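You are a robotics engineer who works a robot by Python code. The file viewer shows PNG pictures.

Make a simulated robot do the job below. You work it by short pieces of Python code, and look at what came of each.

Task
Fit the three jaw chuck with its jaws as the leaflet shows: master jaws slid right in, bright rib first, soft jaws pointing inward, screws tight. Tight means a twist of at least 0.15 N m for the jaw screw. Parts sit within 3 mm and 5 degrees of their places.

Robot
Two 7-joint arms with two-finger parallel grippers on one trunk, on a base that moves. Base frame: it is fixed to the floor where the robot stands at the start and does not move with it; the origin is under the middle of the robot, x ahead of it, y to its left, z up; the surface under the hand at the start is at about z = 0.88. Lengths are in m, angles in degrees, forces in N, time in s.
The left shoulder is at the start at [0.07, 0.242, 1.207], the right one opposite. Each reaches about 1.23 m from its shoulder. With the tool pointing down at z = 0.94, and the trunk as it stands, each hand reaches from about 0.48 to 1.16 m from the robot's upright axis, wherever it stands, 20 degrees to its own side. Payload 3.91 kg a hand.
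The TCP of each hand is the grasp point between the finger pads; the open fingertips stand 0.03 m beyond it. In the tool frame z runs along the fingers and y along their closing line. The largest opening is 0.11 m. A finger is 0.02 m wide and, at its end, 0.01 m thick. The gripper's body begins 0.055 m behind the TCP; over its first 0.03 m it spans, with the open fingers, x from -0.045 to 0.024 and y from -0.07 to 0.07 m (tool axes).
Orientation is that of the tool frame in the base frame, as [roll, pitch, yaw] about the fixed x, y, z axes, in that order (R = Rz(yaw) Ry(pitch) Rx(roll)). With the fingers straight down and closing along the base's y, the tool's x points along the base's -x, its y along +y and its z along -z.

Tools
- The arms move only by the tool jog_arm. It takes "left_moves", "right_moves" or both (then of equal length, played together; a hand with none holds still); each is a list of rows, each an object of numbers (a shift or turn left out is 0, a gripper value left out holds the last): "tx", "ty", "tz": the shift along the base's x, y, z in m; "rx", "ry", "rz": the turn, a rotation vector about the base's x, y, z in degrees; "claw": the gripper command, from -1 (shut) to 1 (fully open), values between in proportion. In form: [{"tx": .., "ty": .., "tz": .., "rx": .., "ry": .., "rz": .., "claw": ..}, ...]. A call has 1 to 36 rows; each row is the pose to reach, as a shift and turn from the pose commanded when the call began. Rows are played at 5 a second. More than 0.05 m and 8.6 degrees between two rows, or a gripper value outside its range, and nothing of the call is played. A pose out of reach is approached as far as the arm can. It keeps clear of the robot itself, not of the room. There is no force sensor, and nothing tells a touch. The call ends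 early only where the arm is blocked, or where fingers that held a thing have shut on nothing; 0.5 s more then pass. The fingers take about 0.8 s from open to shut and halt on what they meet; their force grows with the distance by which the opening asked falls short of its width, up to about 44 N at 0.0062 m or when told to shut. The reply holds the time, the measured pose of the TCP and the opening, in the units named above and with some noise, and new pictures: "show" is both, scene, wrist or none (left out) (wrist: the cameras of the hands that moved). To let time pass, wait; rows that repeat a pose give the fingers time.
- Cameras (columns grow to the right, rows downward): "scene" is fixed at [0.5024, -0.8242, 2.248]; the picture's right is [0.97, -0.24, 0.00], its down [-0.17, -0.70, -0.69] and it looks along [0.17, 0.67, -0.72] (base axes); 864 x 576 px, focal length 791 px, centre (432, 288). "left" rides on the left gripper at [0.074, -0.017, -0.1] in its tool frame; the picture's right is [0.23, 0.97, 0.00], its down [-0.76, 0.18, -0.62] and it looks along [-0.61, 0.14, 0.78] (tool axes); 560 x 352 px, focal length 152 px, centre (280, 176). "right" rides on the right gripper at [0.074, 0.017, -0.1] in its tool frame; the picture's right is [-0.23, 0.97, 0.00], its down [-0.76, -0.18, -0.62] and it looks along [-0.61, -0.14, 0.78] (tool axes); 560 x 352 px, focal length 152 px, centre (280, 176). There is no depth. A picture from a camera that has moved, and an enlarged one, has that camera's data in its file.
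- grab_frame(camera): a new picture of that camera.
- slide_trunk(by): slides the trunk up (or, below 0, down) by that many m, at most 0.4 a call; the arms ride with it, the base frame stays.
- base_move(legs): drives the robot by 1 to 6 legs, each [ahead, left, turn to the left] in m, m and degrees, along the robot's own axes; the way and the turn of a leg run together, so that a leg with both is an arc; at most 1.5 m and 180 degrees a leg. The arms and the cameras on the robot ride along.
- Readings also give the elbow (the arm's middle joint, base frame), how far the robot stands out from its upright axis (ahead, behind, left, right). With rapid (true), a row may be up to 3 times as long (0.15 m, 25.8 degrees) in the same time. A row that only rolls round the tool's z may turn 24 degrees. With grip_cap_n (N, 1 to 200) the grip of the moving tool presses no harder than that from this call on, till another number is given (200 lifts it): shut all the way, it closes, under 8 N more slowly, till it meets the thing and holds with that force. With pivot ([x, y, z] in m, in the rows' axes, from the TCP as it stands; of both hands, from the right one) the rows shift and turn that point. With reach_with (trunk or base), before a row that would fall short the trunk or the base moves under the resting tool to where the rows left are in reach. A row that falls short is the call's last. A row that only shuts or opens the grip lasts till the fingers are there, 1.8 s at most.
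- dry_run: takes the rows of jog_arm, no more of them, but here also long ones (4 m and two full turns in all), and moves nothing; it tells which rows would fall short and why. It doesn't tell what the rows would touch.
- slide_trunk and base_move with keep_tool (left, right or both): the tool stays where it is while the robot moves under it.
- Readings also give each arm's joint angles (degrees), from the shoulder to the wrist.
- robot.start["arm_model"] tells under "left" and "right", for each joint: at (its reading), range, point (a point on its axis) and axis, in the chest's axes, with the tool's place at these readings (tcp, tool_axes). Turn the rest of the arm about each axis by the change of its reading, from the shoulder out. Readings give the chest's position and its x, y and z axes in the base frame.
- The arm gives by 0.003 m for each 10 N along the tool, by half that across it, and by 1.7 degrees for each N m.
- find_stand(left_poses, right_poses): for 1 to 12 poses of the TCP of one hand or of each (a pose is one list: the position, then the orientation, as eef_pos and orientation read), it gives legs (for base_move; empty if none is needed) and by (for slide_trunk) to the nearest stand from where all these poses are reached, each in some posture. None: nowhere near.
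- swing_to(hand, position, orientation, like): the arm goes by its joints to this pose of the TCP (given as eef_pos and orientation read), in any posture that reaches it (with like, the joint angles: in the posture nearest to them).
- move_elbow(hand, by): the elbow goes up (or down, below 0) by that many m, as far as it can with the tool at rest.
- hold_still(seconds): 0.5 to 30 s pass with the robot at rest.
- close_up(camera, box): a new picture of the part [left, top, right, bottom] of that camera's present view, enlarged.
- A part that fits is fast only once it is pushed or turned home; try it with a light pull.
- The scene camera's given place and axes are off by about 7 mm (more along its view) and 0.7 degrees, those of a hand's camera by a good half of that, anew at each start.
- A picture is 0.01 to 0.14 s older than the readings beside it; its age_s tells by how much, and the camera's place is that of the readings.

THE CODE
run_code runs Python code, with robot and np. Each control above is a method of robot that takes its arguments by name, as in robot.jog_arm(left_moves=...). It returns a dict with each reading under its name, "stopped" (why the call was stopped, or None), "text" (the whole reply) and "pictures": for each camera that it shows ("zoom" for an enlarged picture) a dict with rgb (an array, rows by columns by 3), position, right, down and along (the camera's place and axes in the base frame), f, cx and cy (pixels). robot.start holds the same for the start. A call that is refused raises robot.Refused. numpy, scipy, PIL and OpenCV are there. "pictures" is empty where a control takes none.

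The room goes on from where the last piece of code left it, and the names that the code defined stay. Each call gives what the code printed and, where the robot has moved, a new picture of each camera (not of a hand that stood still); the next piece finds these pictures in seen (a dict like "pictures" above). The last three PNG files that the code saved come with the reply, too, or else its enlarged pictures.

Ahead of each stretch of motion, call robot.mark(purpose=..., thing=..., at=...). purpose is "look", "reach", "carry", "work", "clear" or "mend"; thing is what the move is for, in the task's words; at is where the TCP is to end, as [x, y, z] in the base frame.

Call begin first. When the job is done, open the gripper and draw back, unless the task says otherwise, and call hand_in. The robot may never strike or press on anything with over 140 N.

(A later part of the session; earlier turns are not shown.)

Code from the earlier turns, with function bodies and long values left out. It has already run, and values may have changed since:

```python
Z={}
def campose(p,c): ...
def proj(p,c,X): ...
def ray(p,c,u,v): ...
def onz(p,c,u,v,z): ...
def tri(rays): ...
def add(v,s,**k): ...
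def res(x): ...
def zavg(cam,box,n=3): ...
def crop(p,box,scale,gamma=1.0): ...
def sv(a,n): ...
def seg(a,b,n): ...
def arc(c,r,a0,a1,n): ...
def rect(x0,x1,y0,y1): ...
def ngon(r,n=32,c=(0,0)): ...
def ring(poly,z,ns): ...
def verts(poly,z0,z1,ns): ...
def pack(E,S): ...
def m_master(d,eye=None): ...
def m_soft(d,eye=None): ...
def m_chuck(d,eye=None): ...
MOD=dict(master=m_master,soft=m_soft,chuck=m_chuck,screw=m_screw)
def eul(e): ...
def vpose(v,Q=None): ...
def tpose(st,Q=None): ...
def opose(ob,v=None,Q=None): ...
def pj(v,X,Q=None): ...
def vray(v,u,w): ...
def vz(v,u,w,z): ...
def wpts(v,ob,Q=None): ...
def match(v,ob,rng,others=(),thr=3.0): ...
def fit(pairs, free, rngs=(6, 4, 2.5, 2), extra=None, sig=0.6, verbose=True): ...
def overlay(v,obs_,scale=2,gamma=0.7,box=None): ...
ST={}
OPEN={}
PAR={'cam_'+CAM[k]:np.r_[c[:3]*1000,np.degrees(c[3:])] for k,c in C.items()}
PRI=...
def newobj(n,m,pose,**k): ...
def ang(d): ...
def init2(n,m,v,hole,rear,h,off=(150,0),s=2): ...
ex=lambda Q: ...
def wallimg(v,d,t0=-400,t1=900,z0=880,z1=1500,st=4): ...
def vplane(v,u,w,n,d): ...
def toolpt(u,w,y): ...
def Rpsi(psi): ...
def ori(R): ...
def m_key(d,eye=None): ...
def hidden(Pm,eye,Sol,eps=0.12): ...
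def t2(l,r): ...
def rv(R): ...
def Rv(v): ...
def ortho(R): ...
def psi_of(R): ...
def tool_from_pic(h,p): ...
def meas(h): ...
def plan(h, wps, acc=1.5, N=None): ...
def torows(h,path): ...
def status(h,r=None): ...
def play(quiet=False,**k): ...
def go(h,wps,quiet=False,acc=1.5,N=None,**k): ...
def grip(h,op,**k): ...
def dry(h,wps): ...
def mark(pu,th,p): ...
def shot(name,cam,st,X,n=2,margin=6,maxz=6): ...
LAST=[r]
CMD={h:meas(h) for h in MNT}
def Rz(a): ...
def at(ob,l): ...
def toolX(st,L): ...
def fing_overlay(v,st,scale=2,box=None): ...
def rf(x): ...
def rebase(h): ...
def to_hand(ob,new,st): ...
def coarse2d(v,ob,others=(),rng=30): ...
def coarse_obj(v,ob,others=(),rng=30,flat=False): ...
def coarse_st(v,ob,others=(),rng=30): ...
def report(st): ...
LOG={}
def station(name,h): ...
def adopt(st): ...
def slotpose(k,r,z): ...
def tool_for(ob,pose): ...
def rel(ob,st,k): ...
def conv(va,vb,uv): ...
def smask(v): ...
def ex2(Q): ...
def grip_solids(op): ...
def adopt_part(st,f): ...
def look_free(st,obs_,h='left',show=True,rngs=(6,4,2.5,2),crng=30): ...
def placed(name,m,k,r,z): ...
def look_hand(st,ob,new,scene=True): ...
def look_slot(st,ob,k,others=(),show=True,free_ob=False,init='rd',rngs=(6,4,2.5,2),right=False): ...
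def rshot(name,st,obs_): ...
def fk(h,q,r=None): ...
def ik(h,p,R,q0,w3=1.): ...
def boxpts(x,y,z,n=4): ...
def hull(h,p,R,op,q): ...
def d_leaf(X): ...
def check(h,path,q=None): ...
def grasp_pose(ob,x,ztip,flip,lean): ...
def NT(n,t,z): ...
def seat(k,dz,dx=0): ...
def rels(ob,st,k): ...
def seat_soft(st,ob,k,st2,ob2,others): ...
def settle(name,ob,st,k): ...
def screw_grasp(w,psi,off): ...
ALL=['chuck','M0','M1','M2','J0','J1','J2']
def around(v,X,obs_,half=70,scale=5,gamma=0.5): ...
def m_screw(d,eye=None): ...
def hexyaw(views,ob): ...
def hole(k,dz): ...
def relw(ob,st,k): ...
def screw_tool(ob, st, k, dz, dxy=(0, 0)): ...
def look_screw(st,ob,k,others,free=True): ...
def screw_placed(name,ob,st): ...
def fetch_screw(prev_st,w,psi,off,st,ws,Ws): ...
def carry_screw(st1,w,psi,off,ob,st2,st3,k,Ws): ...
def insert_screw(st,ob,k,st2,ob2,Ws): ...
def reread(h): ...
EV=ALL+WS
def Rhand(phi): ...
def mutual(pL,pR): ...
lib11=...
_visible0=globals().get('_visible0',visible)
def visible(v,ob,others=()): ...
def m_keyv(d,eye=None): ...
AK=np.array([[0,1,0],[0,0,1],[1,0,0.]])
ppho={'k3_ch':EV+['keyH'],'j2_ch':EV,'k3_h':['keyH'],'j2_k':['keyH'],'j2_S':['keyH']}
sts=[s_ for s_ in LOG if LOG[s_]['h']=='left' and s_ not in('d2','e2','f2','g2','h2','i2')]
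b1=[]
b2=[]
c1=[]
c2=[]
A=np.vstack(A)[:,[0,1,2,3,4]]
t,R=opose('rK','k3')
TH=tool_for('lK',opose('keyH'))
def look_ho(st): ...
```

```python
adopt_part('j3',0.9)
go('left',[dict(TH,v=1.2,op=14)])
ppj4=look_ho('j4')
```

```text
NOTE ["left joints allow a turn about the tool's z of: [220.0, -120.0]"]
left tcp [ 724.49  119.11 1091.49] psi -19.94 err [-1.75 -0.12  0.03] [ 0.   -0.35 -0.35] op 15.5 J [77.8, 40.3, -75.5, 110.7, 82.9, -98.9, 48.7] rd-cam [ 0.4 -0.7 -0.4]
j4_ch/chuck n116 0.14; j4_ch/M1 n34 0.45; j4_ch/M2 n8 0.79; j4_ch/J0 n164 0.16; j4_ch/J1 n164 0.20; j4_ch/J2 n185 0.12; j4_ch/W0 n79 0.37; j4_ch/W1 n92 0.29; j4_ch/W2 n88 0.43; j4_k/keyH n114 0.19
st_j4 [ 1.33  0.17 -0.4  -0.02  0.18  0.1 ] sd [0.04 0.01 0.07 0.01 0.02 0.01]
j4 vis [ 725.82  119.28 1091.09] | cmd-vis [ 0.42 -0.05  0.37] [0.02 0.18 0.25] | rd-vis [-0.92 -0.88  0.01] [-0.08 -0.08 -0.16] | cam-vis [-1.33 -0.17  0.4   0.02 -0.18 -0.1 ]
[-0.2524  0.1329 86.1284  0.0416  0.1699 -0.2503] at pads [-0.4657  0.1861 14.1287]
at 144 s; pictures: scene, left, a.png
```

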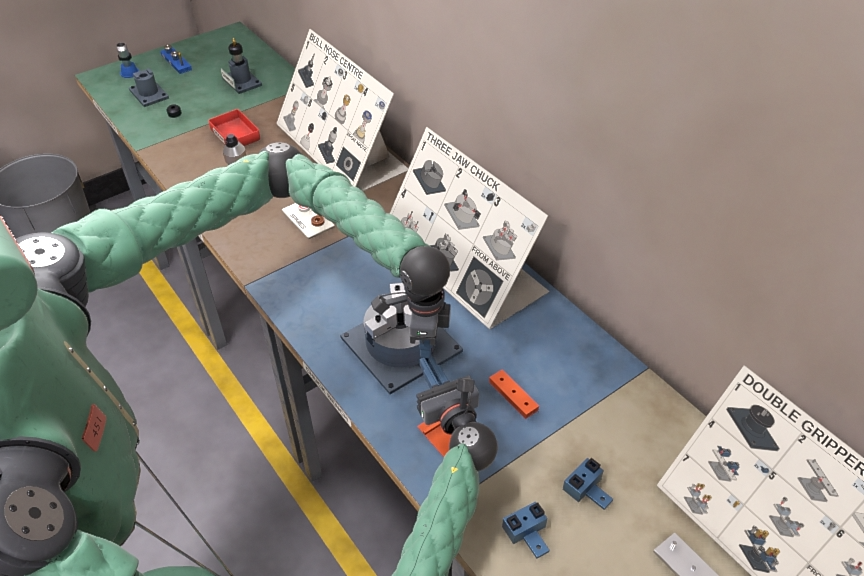

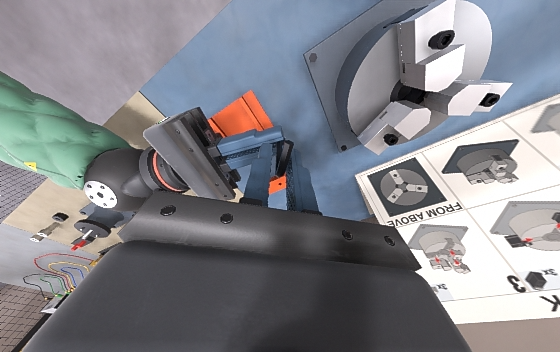

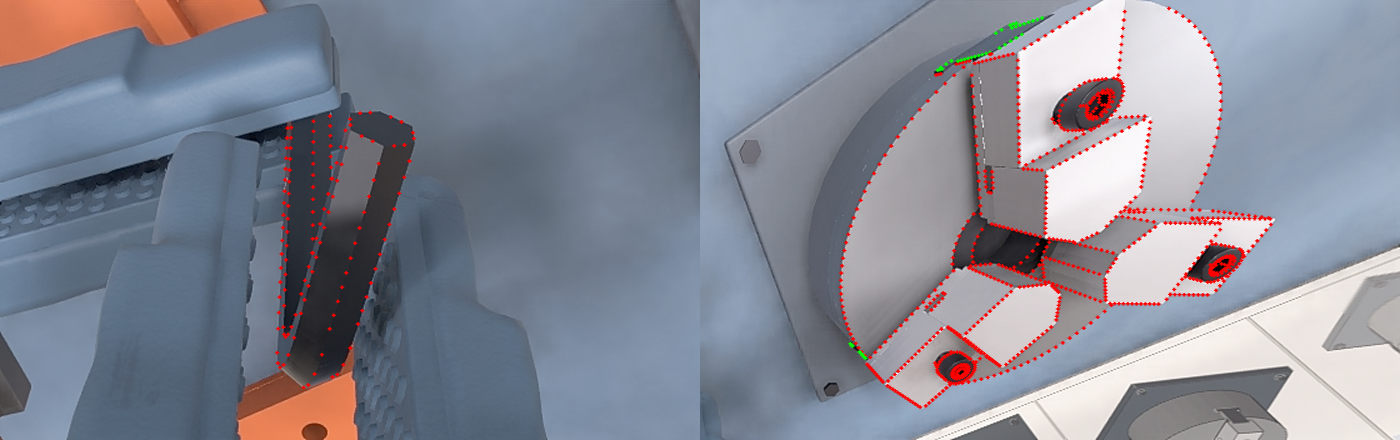

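```python
grip('left',0);assert 3<LAST[0]['left_opening']*1000<7
HOL=CMD['left'];HOR=CMD['right']
p0,R0=CMD['right'];mark('clear','hex key',p0-45*R0[:,2]);grip('right',22)
PAR['lK'][:]=[-0.25,0.13,86.1,0,0.17,0]
adopt_part('j4',1)
def key_tool(w,dz,psi,dxy=(0,0)):
    R=Rpsi(psi);return dict(p=PAR[w][:3]+[*dxy,dz]-R@PAR['lK'][:3],R=R)
T=key_tool('W2',4,82.5);pl,Rl=CMD['left']
wL=[dict(p=pl+18*R0[:,2]+[0,0,3],v=12,b=8,R=Rz(5)@Rl),dict(p=T['p']+[-8,-45,24],R=Rz(-25)@T['R'],b=25,v=25),dict(p=T['p']+[0,0,16],R=T['R'],b=7,v=18),dict(T,v=6)]
pL=plan('left',wL);pR=plan('right',[dict(p=p0-45*R0[:,2],v=12)])
mark('carry','hex key',T['p']);play(left=pL,right=pR)
def look_key(st,w,free_w=(0,1,2),free_k=False,show=True,n=2,guess=None):
    station(st,'left');sr=st+'r';station(sr,'right');PAR['st_'+st][:]=(PAR['st_'+st]+PRI['st_'+st][0])/2
    if guess is not None: PAR['st_'+st][:3]=guess-ST[st][0]
    PAR['st_'+sr][:]=PAR['st_'+RST[0]] if RST else PRI['st_'+sr][0];RST[:]=[sr]
    c=PAR[w][:3];L=EV+['lK']
    shot(st+'_h','left',st,[c,c+[0,0,50],c-[0,0,25]],n);shot(st+'_ch','left',st,ALL,n);shot(st+'_S','scene',st,ALL+['lK'],n+1)
    for nm,X in(('_R',[c+[0,0,25],c-[0,0,25]]),('_Rch',ALL)):
        z=shot(st+nm,'right',st,X,n);z['st']=sr;z['hold2']=sr
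    coarse_st(st+'_ch','chuck',L,12);coarse_st(st+'_Rch','J2',L,10)
    fit({st+'_ch':ALL,st+'_Rch':ALL},{'st_'+st:range(6),'st_'+sr:range(6)},verbose=0,rngs=(5,3,2))
    pp={st+s_:L for s_ in('_h','_ch','_S','_R','_Rch')}
    fr={'st_'+st:range(6),'st_'+sr:range(6),w:list(free_w),'J'+w[1]:[0,1,5]}
    if free_k: fr['lK']=range(6)
    fit(pp,fr,rngs=(4,2.5,2),verbose=1 if free_k else 0);report(st);PPK[st]=pp
    t,R=opose('lK',st);d=t-PAR[w][:3]
    print('  tip-head',np.round(d,2),'key tilt',np.round(np.degrees(-R[:2,2]),2),'key hex %.1f'%(ang(R[:,0])%60),'| screw',np.round(PAR[w][:3],2),'gap %.2f'%(PAR[w][2]-8-hole(int(w[1]),0)[2]),'hex %.1f'%(PAR[w][5]%60),'op %.1f'%OPEN[st])
    if show:
        X=PAR[w][:3];sv(np.vstack([np.hstack([around(st+s_,X,o,47,5) for s_ in('_h','_S','_R')]) for o in(L,[])]),'a.png')
    return d
RST=[];PPK={}
look_key('m1','W2',free_k=True)
sv(np.vstack([np.hstack([overlay('m1'+s_,EV+['lK'],1.25) for s_ in ss]) for ss in(('_h','_ch'),('_R','_Rch'))]),'b.png')
```

```text
NOTE ["left joints allow a turn about the tool's z of: [220.0, -120.0]"]
left tcp [ 725.63  119.63 1091.53] psi -19.90 err [-0.61  0.39  0.07] [ 0.04 -0.32 -0.31] op 5.0 J [77.8, 40.3, -75.5, 110.6, 83.0, -98.9, 48.6] rd-cam [-0.8 -1.1  0.1]
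NOTE ["right joints allow a turn about the tool's z of: [320.0, -110.0]"]
right tcp [ 728.64   93.81 1026.99] psi -52.53 err [-0.62 -2.07  0.19] [-0.19 -0.15 -0.39] op 21.9 J [44.6, 28.1, -55.7, 97.2, -49.1, 47.8, -75.1] rd-cam [ 1.3 -0.  -0.3]
NOTE ["left joints allow a turn about the tool's z of: [310.0, -30.0]", "right joints allow a turn about the tool's z of: [320.0, -110.0]"]
left tcp [ 750.05  260.3  1100.61] psi 82.43 err [-1.7   0.24 -0.74] [-0.17  0.26 -0.08] op 5.0 J [75.1, 51.2, -70.6, 108.5, 83.3, -99.7, 137.5] rd-cam [ 1.2 -0.5  1.2]
right tcp [ 737.16   51.1  1027.46] psi -71.52 err [ 0.09 -0.46  0.66] [-0.18 -0.06 -0.35] op 21.9 J [44.0, 31.3, -54.2, 97.2, -46.3, 50.6, -77.0] rd-cam [-0.2 -0.9  0.9]
n 4019 med px 0.25
st_m1 [ 1.37  0.19 -0.32 -0.15 -0.19 -0.05] sd [0.03 0.06 0.05 0.03 0.02 0.02]
st_m1r [-0.18  1.27 -0.7   0.02 -0.02 -0.01] sd [0.1  0.07 0.08 0.02 0.02 0.02]
W2 [ 751.66  260.19 1011.43    0.      0.     22.46] sd [0.02 0.05 0.04]
J2 [751.9  260.54 970.1    0.     0.   143.11] sd [0.02 0.03 0.04]
lK [-0.34  0.   86.7   0.05  0.18 -0.23] sd [0.07 0.02 0.09 0.03 0.03 0.08]
m1 vis [ 751.41  260.49 1100.29] | cmd-vis [ 0.34 -0.42  1.07] [ 0.32 -0.07  0.13] | rd-vis [-0.21 -0.69  1.51] [ 0.03  0.07 -0.07] | cam-vis [-1.37 -0.19  0.32  0.15  0.19  0.05]
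  tip-head [-0.31  0.16  2.16] key tilt [0.04 0.5 ] key hex 22.6 | screw [ 751.66  260.19 1011.43] gap 6.68 hex 22.5 op 5.0
at 149 s; pictures: scene, right, left, a.png, b.png
```

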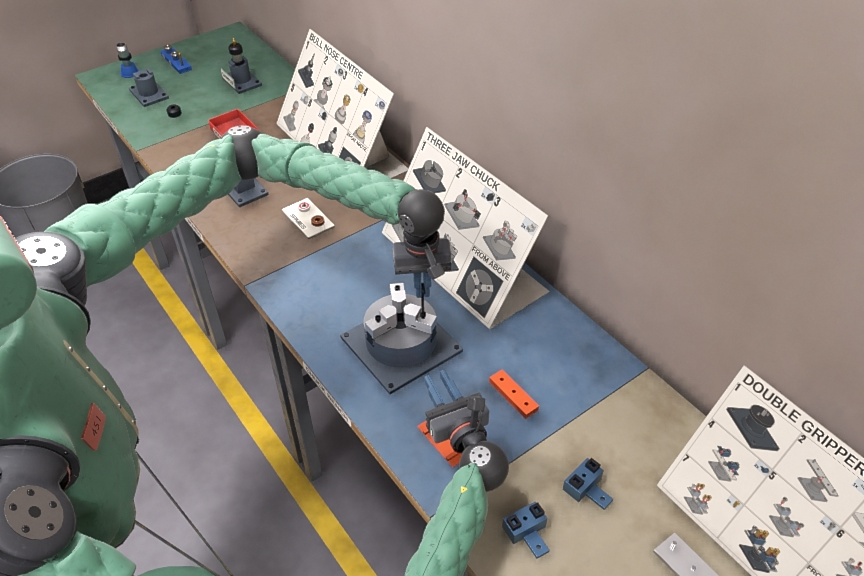

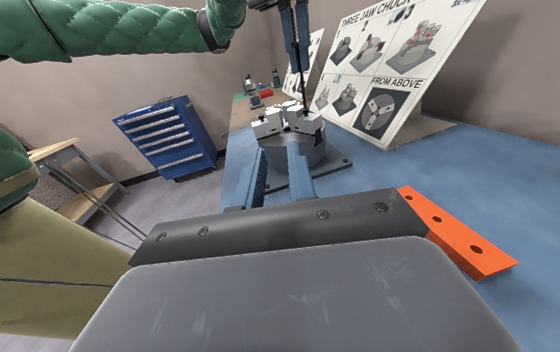

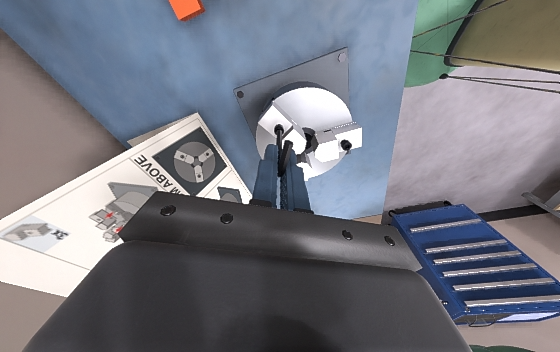

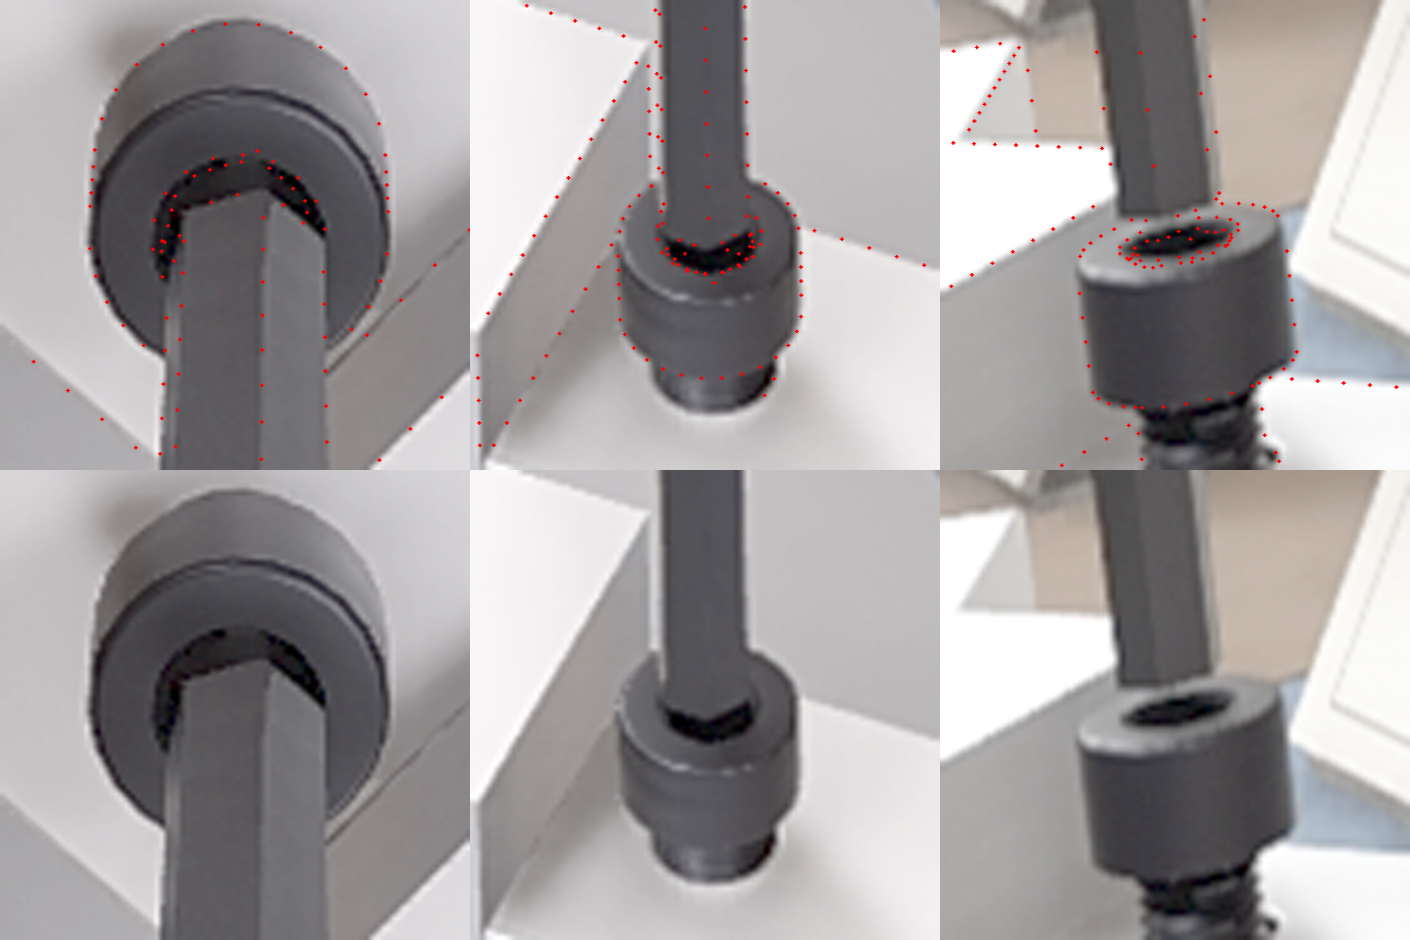

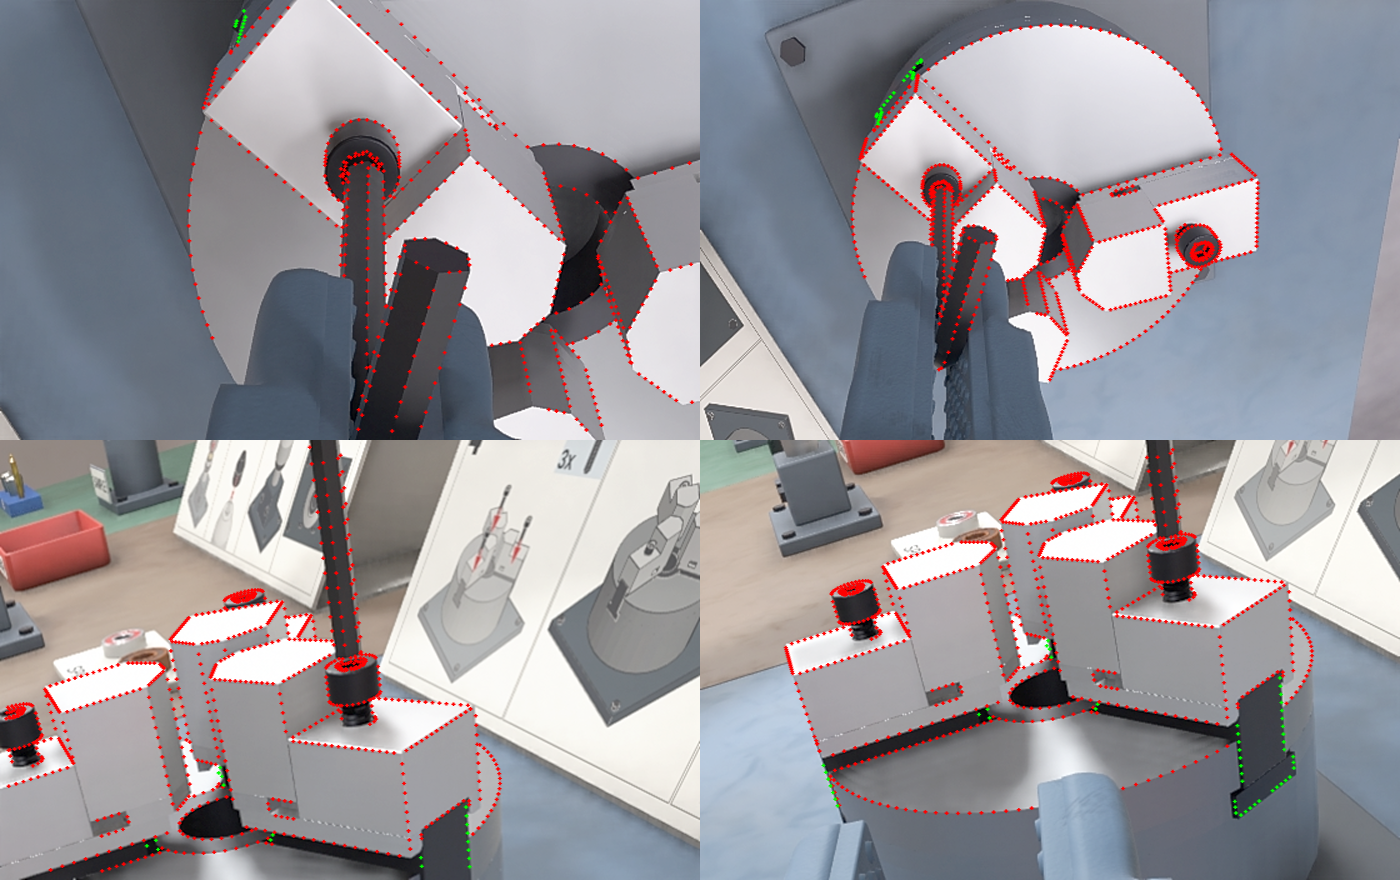

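```python
p0,R0=CMD['left'];mark('work','jaw screw',p0-[0,0,7])
go('left',[dict(p=p0+[0.3,-0.15,-1.2],v=1.2),dict(p=p0+[0.3,-0.15,-5.2],v=1.6)],acc=1)
look_key('m2','W2')
```

```text
NOTE ["left joints allow a turn about the tool's z of: [310.0, -30.0]"]
left tcp [ 750.58  258.73 1096.98] psi 82.43 err [-1.47 -1.18  0.82] [-0.09  0.01 -0.07] op 5.0 J [75.0, 51.1, -70.7, 108.4, 83.0, -99.6, 137.5] rd-cam [2.  0.7 1.3]
m2 vis [ 751.85  260.02 1097.41] | cmd-vis [ 0.2  -0.11 -1.26] [ 0.24 -0.07  0.12] | rd-vis [ 0.75 -0.62  0.89] [ 0.05  0.05 -0.08] | cam-vis [-1.27 -1.29 -0.43  0.14 -0.06  0.05]
  tip-head [ 0.13 -0.23 -0.57] key tilt [0.04 0.42] key hex 22.6 | screw [ 751.65  260.23 1011.27] gap 6.53 hex 22.5 op 5.0
at 150 s; pictures: scene, a.png
```

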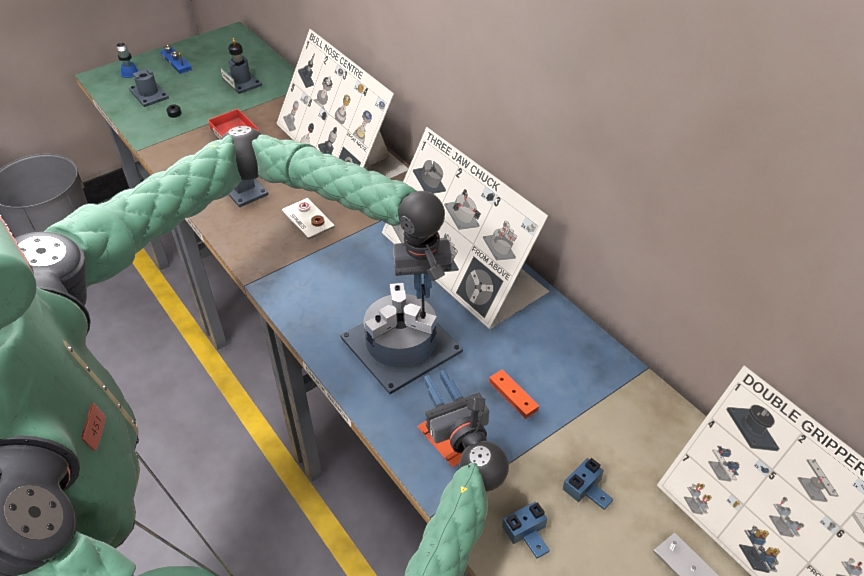

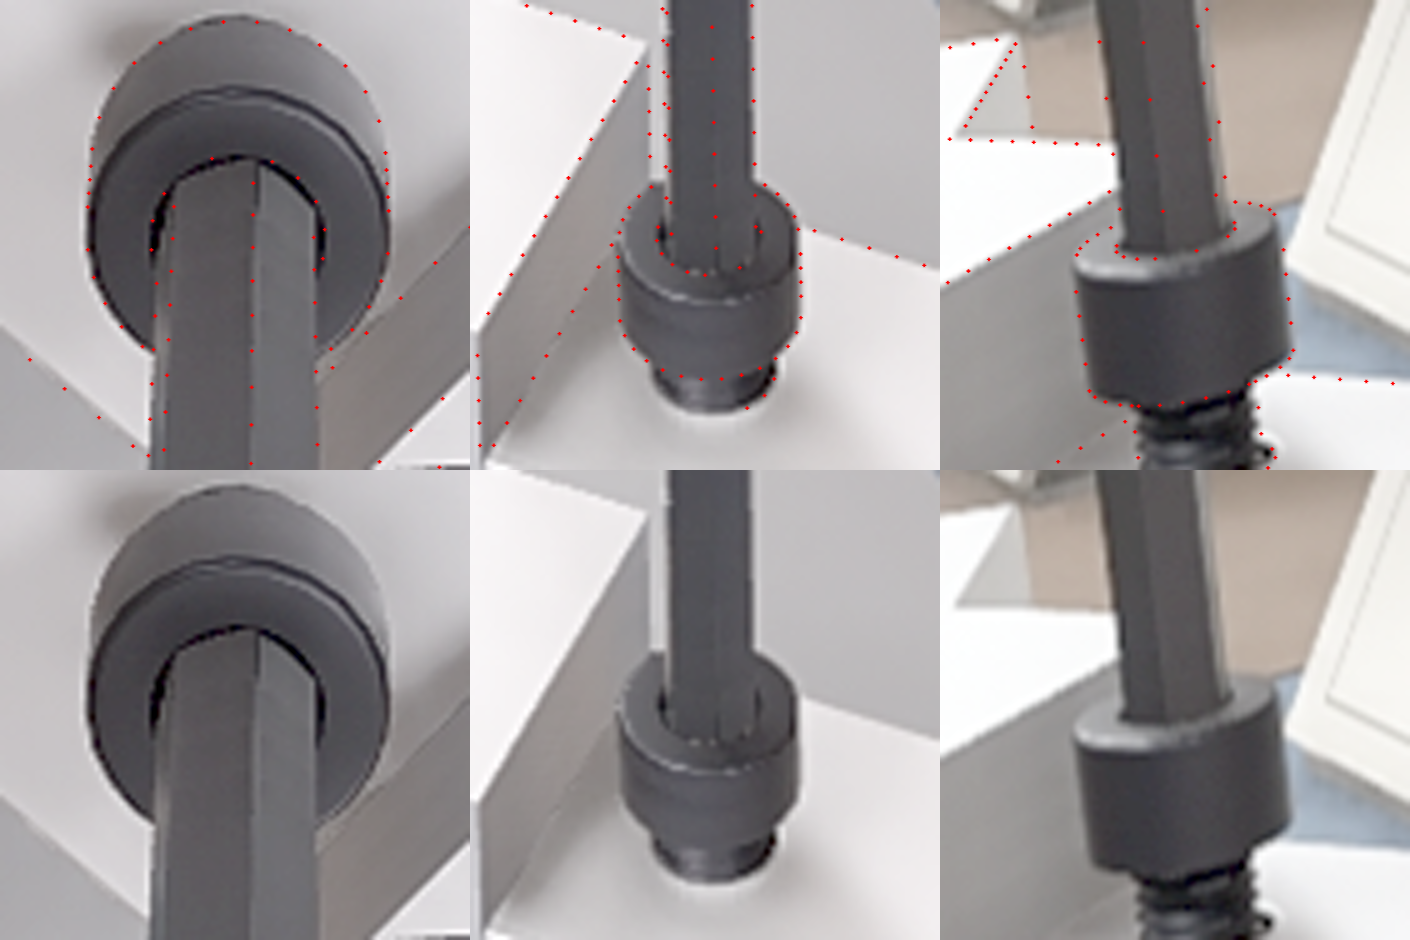

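```python
p0,R0=CMD['left']
play(left=[(p0+[-.15,.25,0],Rz(4)@R0,0),(p0+[-.25,.45,0],Rz(-3)@R0,0),(p0+[-.25,.45,0],Rz(-10)@R0,0)])
look_key('m3','W2')
```

```text
NOTE ["left joints allow a turn about the tool's z of: [300.0, -40.0]"]
left tcp [ 750.14  259.85 1097.09] psi 72.62 err [-1.66 -0.51  0.94] [ 0.03 -0.49  0.12] op 5.0 J [74.8, 51.2, -70.7, 108.9, 82.4, -99.4, 127.8] rd-cam [ 0.6 -1.1 -1. ]
m3 vis [ 750.7   259.88 1095.81] | cmd-vis [1.1  0.49 0.34] [ 0.11  0.38 -0.07] | rd-vis [ 0.   -1.18  0.29] [-0.01 -0.   -0.07] | cam-vis [-0.56 -0.03  1.28  0.14 -0.11  0.05]
  tip-head [-0.09 -0.03 -2.17] key tilt [-0.38  0.29] key hex 12.8 | screw [ 751.47  260.08 1011.28] gap 6.54 hex 22.5 op 5.0
at 151 s; pictures: scene, left, a.png
```

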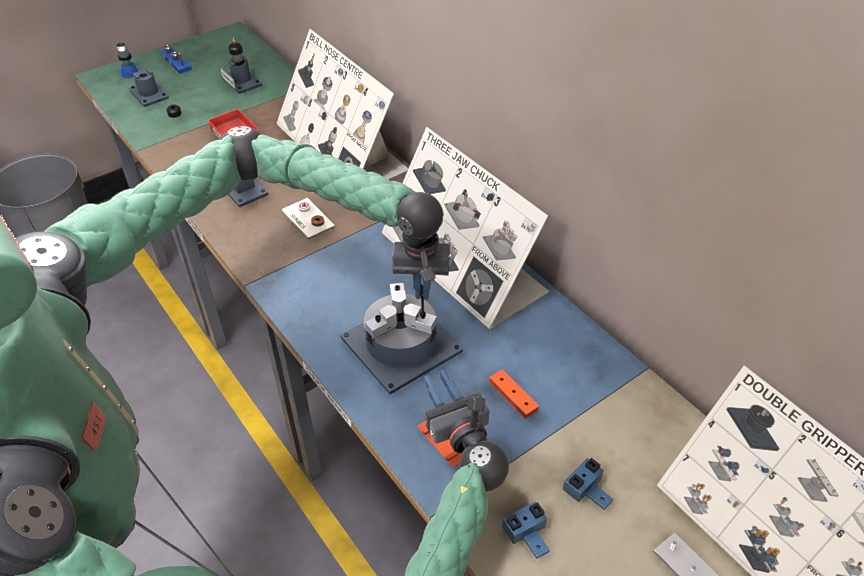

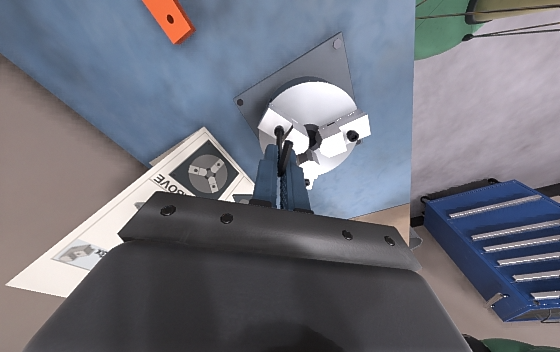

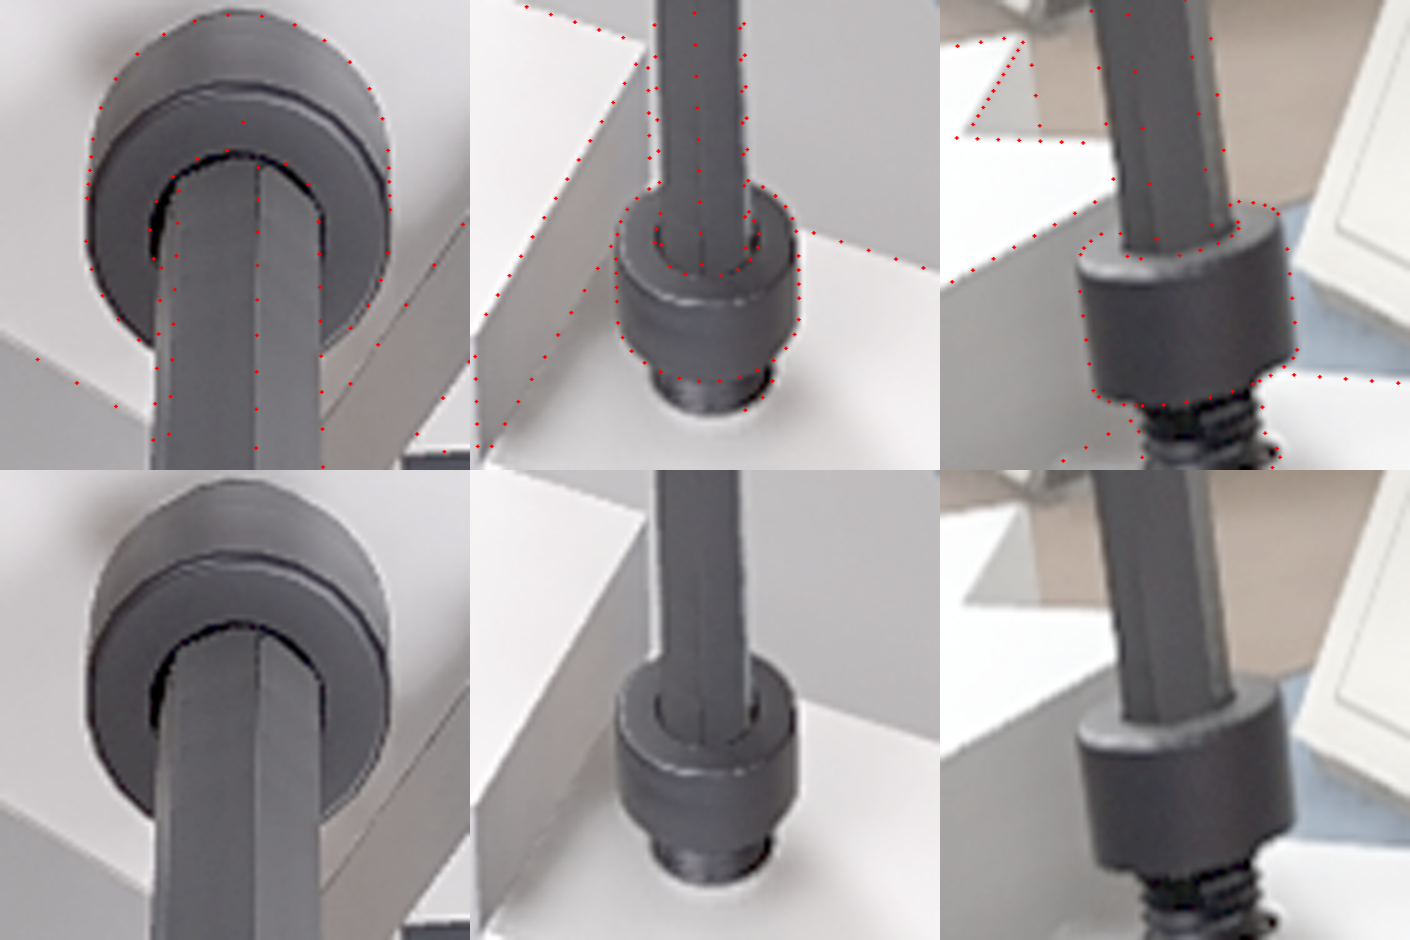

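```python
def roll_path(p,R0,total,step=22,ease=(True,True)):
    a=abs(total);e0=[7,15] if ease[0] else [];e1=[15,7] if ease[1] else []
    if a<sum(e0)+sum(e1)+10: n=int(np.ceil(a/10));st_=[a/n]*n
    else: m=a-sum(e0)-sum(e1);n=int(np.ceil(m/step));st_=e0+[m/n]*n+e1
    return [(p,Rz(np.sign(total)*x)@R0,0) for x in np.cumsum(st_)]
p0,R0=CMD['left'];p1=p0+[0.15,0.1,-3.9]
path=[(p0+[.1,.05,-2],Rz(-4)@R0,0),(p1,Rz(-12)@R0,0)]+roll_path(p1,Rz(-12)@R0,-150,ease=(False,True))
play(left=path)
look_key('m4','W2')
```

```text
NOTE ["left joints allow a turn about the tool's z of: [130.0, -210.0]"]
left tcp [ 751.2   259.07 1093.22] psi -89.66 err [-0.75 -1.39  0.97] [ 0.21  0.03 -0.16] op 5.0 J [78.9, 51.8, -76.3, 108.4, 84.4, -96.8, -34.2] rd-cam [-0.2  0.2  0.4]
m4 vis [ 751.45  260.3  1092.67] | cmd-vis [ 0.49  0.16 -0.42] [-0.2  -0.07  0.1 ] | rd-vis [-0.45 -1.    0.93] [ 0.2  -0.07 -0.  ] | cam-vis [-0.26 -1.23  0.55  0.01 -0.05 -0.06]
  tip-head [-0.23  0.07 -4.68] key tilt [ 0.13 -0.38] key hex 30.6 | screw [ 751.58  260.19 1010.64] gap 5.90 hex 22.5 op 5.0
at 154 s; pictures: scene, left, a.png
```

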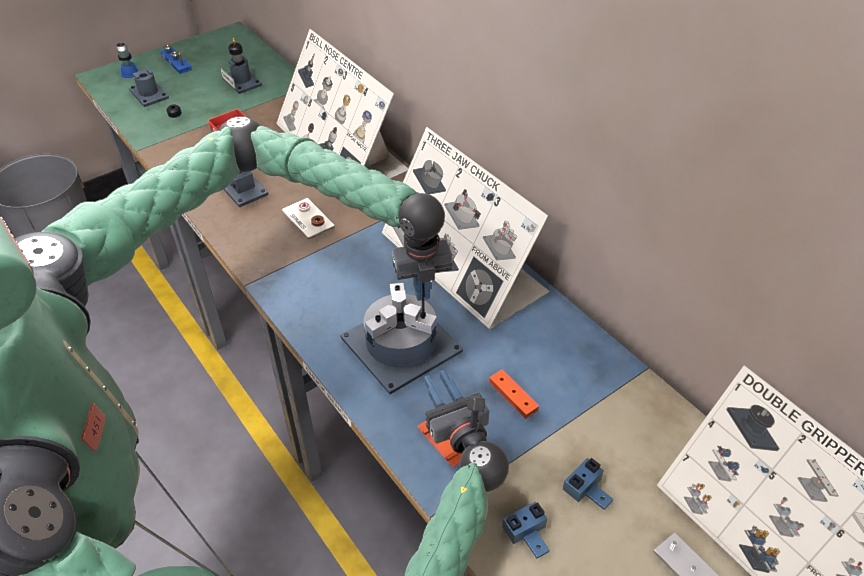

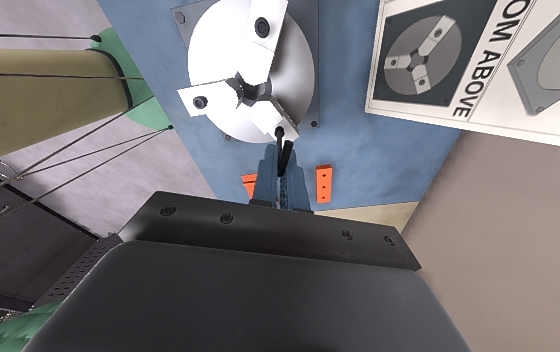

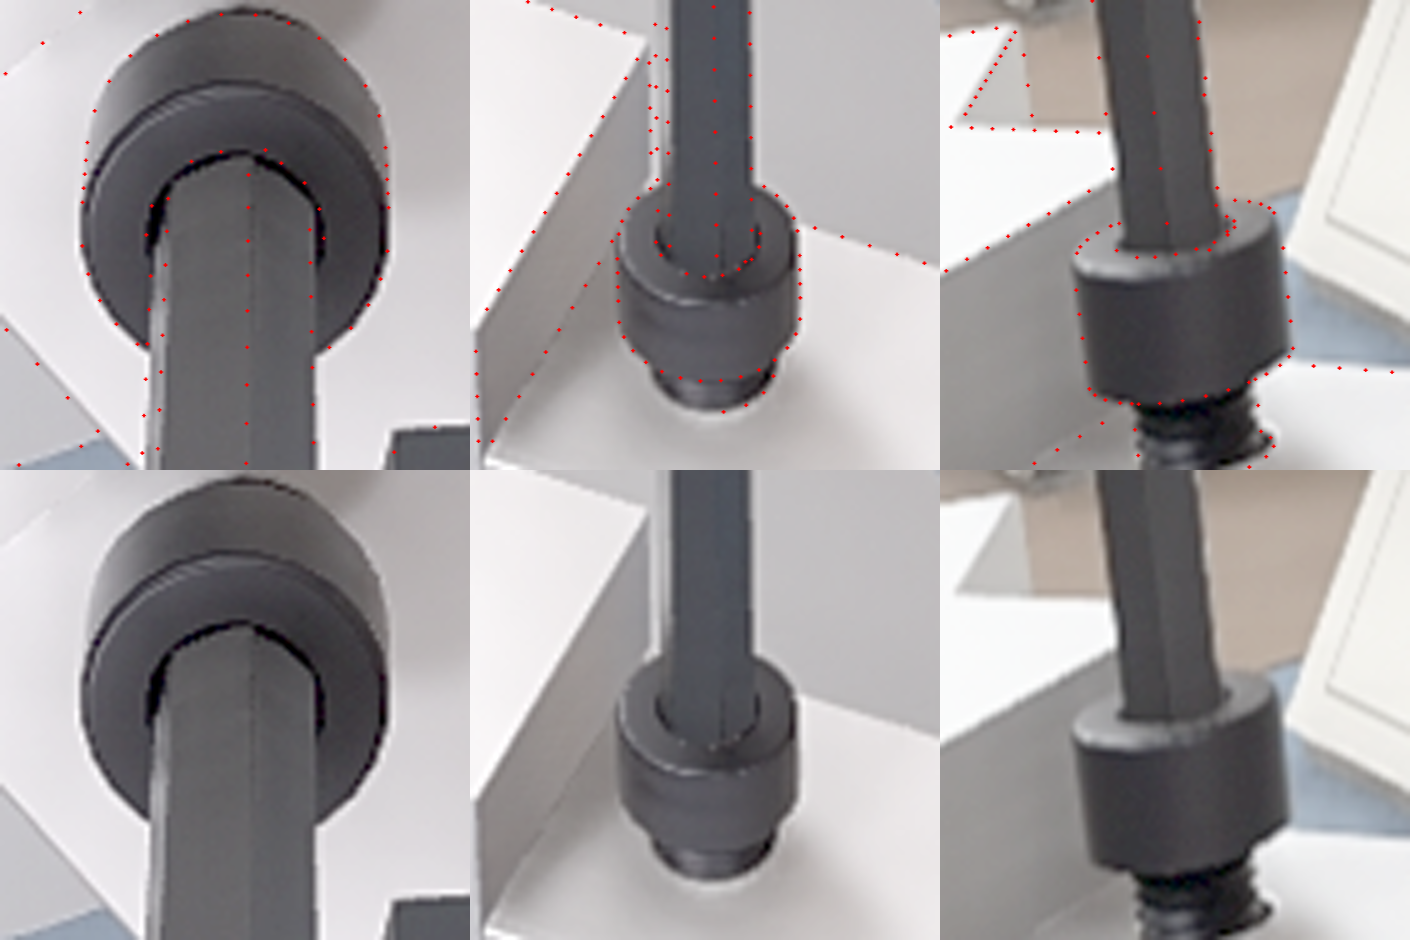

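```python
p0,R0=CMD['left']
play(left=roll_path(p0,R0,-122))
look_key('m5','W2',show=False)
p0,R0=CMD['left'];p1=p0+[0,0,8.5]
path=[(p0+[0,0,3],Rz(.7)@R0,0),(p0+[0,0,7],Rz(1)@R0,0),(p1,Rz(3)@R0,0)]+roll_path(p1,Rz(3)@R0,297,ease=(True,True))+[(p0+[0,0,7],Rz(303)@R0,0)]
play(left=path)
PAR['W2'][5]=ang(opose('lK','m5')[1][:,0])%60+2
look_key('m6','W2',free_w=(0,1,2,5))
```

```text
NOTE ["left joints allow a turn about the tool's z of: [10.0, -330.0]"]
left tcp [ 750.88  261.27 1093.66] psi 148.49 err [-1.07  0.81  1.4 ] [-0.35 -0.32 -0.01] op 5.0 J [80.6, 52.4, -78.7, 108.8, 85.1, -94.8, -156.0] rd-cam [-0.3 -1.7 -0.4]
m5 vis [ 751.08  260.58 1092.25] | cmd-vis [ 0.87 -0.11  0.  ] [0.22 0.39 0.05] | rd-vis [-0.48 -0.98  1.05] [-0.03  0.19 -0.05] | cam-vis [-0.2   0.69  1.41 -0.13  0.07  0.04]
  tip-head [ 0.05 -0.   -4.76] key tilt [-0.57  0.26] key hex 28.7 | screw [ 751.33  260.44 1010.31] gap 5.57 hex 22.5 op 5.0
NOTE ["left joints allow a turn about the tool's z of: [310.0, -20.0]"]
left tcp [ 750.45  262.12 1099.79] psi 91.38 err [-1.5   1.65  0.54] [-0.2   0.16 -0.12] op 5.0 J [75.7, 51.4, -71.6, 108.5, 83.5, -99.2, 146.5] rd-cam [ 0.6 -2.7  0.4]
m6 vis [ 751.36  261.15 1098.98] | cmd-vis [ 0.59 -0.68  0.27] [ 0.22 -0.04  0.14] | rd-vis [-0.36 -1.75  1.22] [0.12 0.06 0.04] | cam-vis [-0.92  0.97  0.81  0.02  0.12  0.02]
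  tip-head [0.17 0.69 1.82] key tilt [-0.02  0.4 ] key hex 31.6 | screw [ 751.13  260.47 1010.46] gap 5.71 hex 27.8 op 5.0
at 160 s; pictures: scene, left, a.png
```

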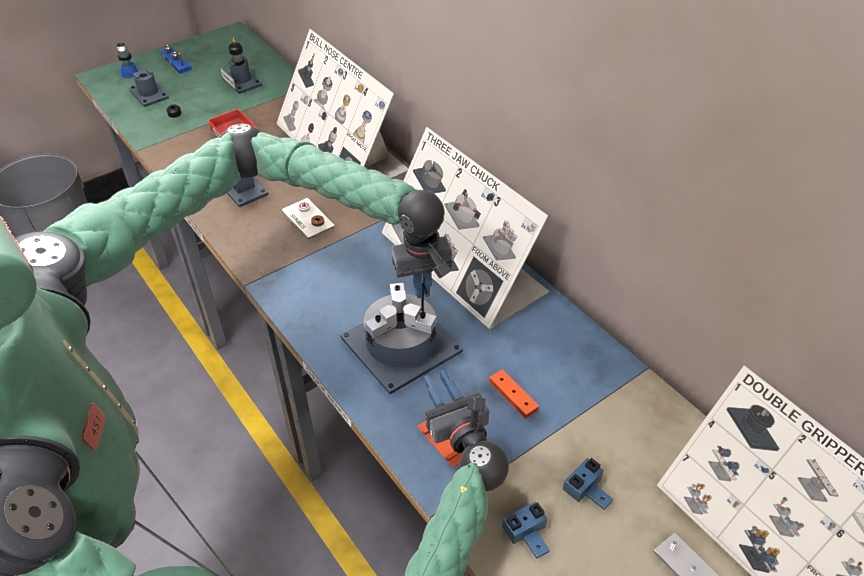

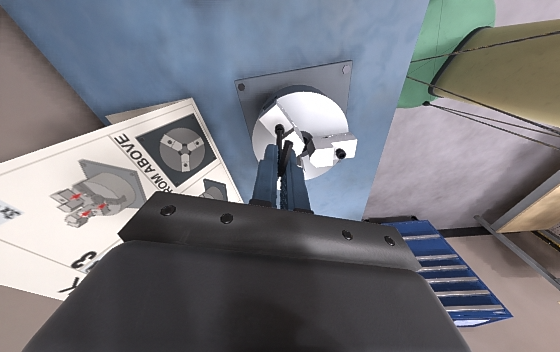

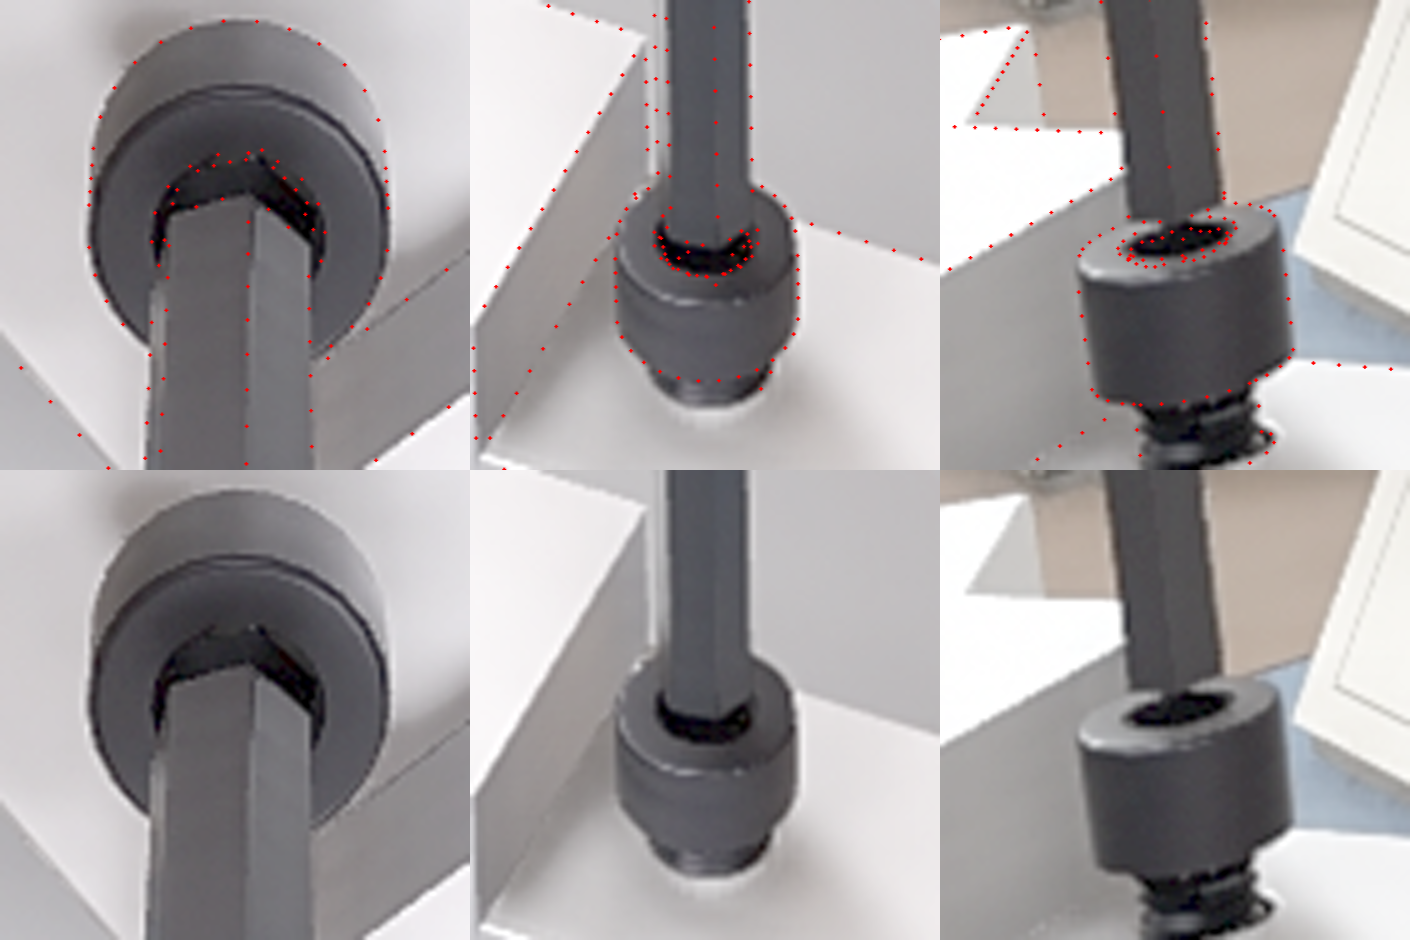

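```python
def engage(d,lead,gain=0.9):
    # d: tip minus head; lead: degrees by which the key is ahead (ccw) of the socket
    p0,R0=CMD['left'];c=-gain*d[:2];h=d[2]
    zs=[-(h-0.9)*1.0,-h-1.0,-h-2.6,-h-3.6,-h-3.8];As=[-(lead-2.5)*.8,-(lead-1.5),-(lead+.5),-(lead+3.5),-(lead+8)]
    play(left=[(p0+[*c,z],Rz(a)@R0,0) for z,a in zip(zs,As)],quiet=True)
d=opose('lK','m6')[0]-PAR['W2'][:3]
engage(d,3.3);d=look_key('m7','W2')
```

```text
NOTE ["left joints allow a turn about the tool's z of: [300.0, -40.0]"]
m7 vis [ 751.07  259.75 1094.06] | cmd-vis [ 0.73  0.1  -0.42] [-0.19  0.12 -0.33] | rd-vis [-0.07 -0.15  1.64] [ 0.09 -0.03 -0.03] | cam-vis [-0.31 -0.57 -0.31  0.09 -0.08 -0.08]
  tip-head [ 0.07 -0.12 -2.89] key tilt [-0.14 -0.01] key hex 20.8 | screw [ 751.23  260.49 1010.25] gap 5.51 hex 27.8 op 5.0
at 161 s; pictures: scene, left, a.png
```

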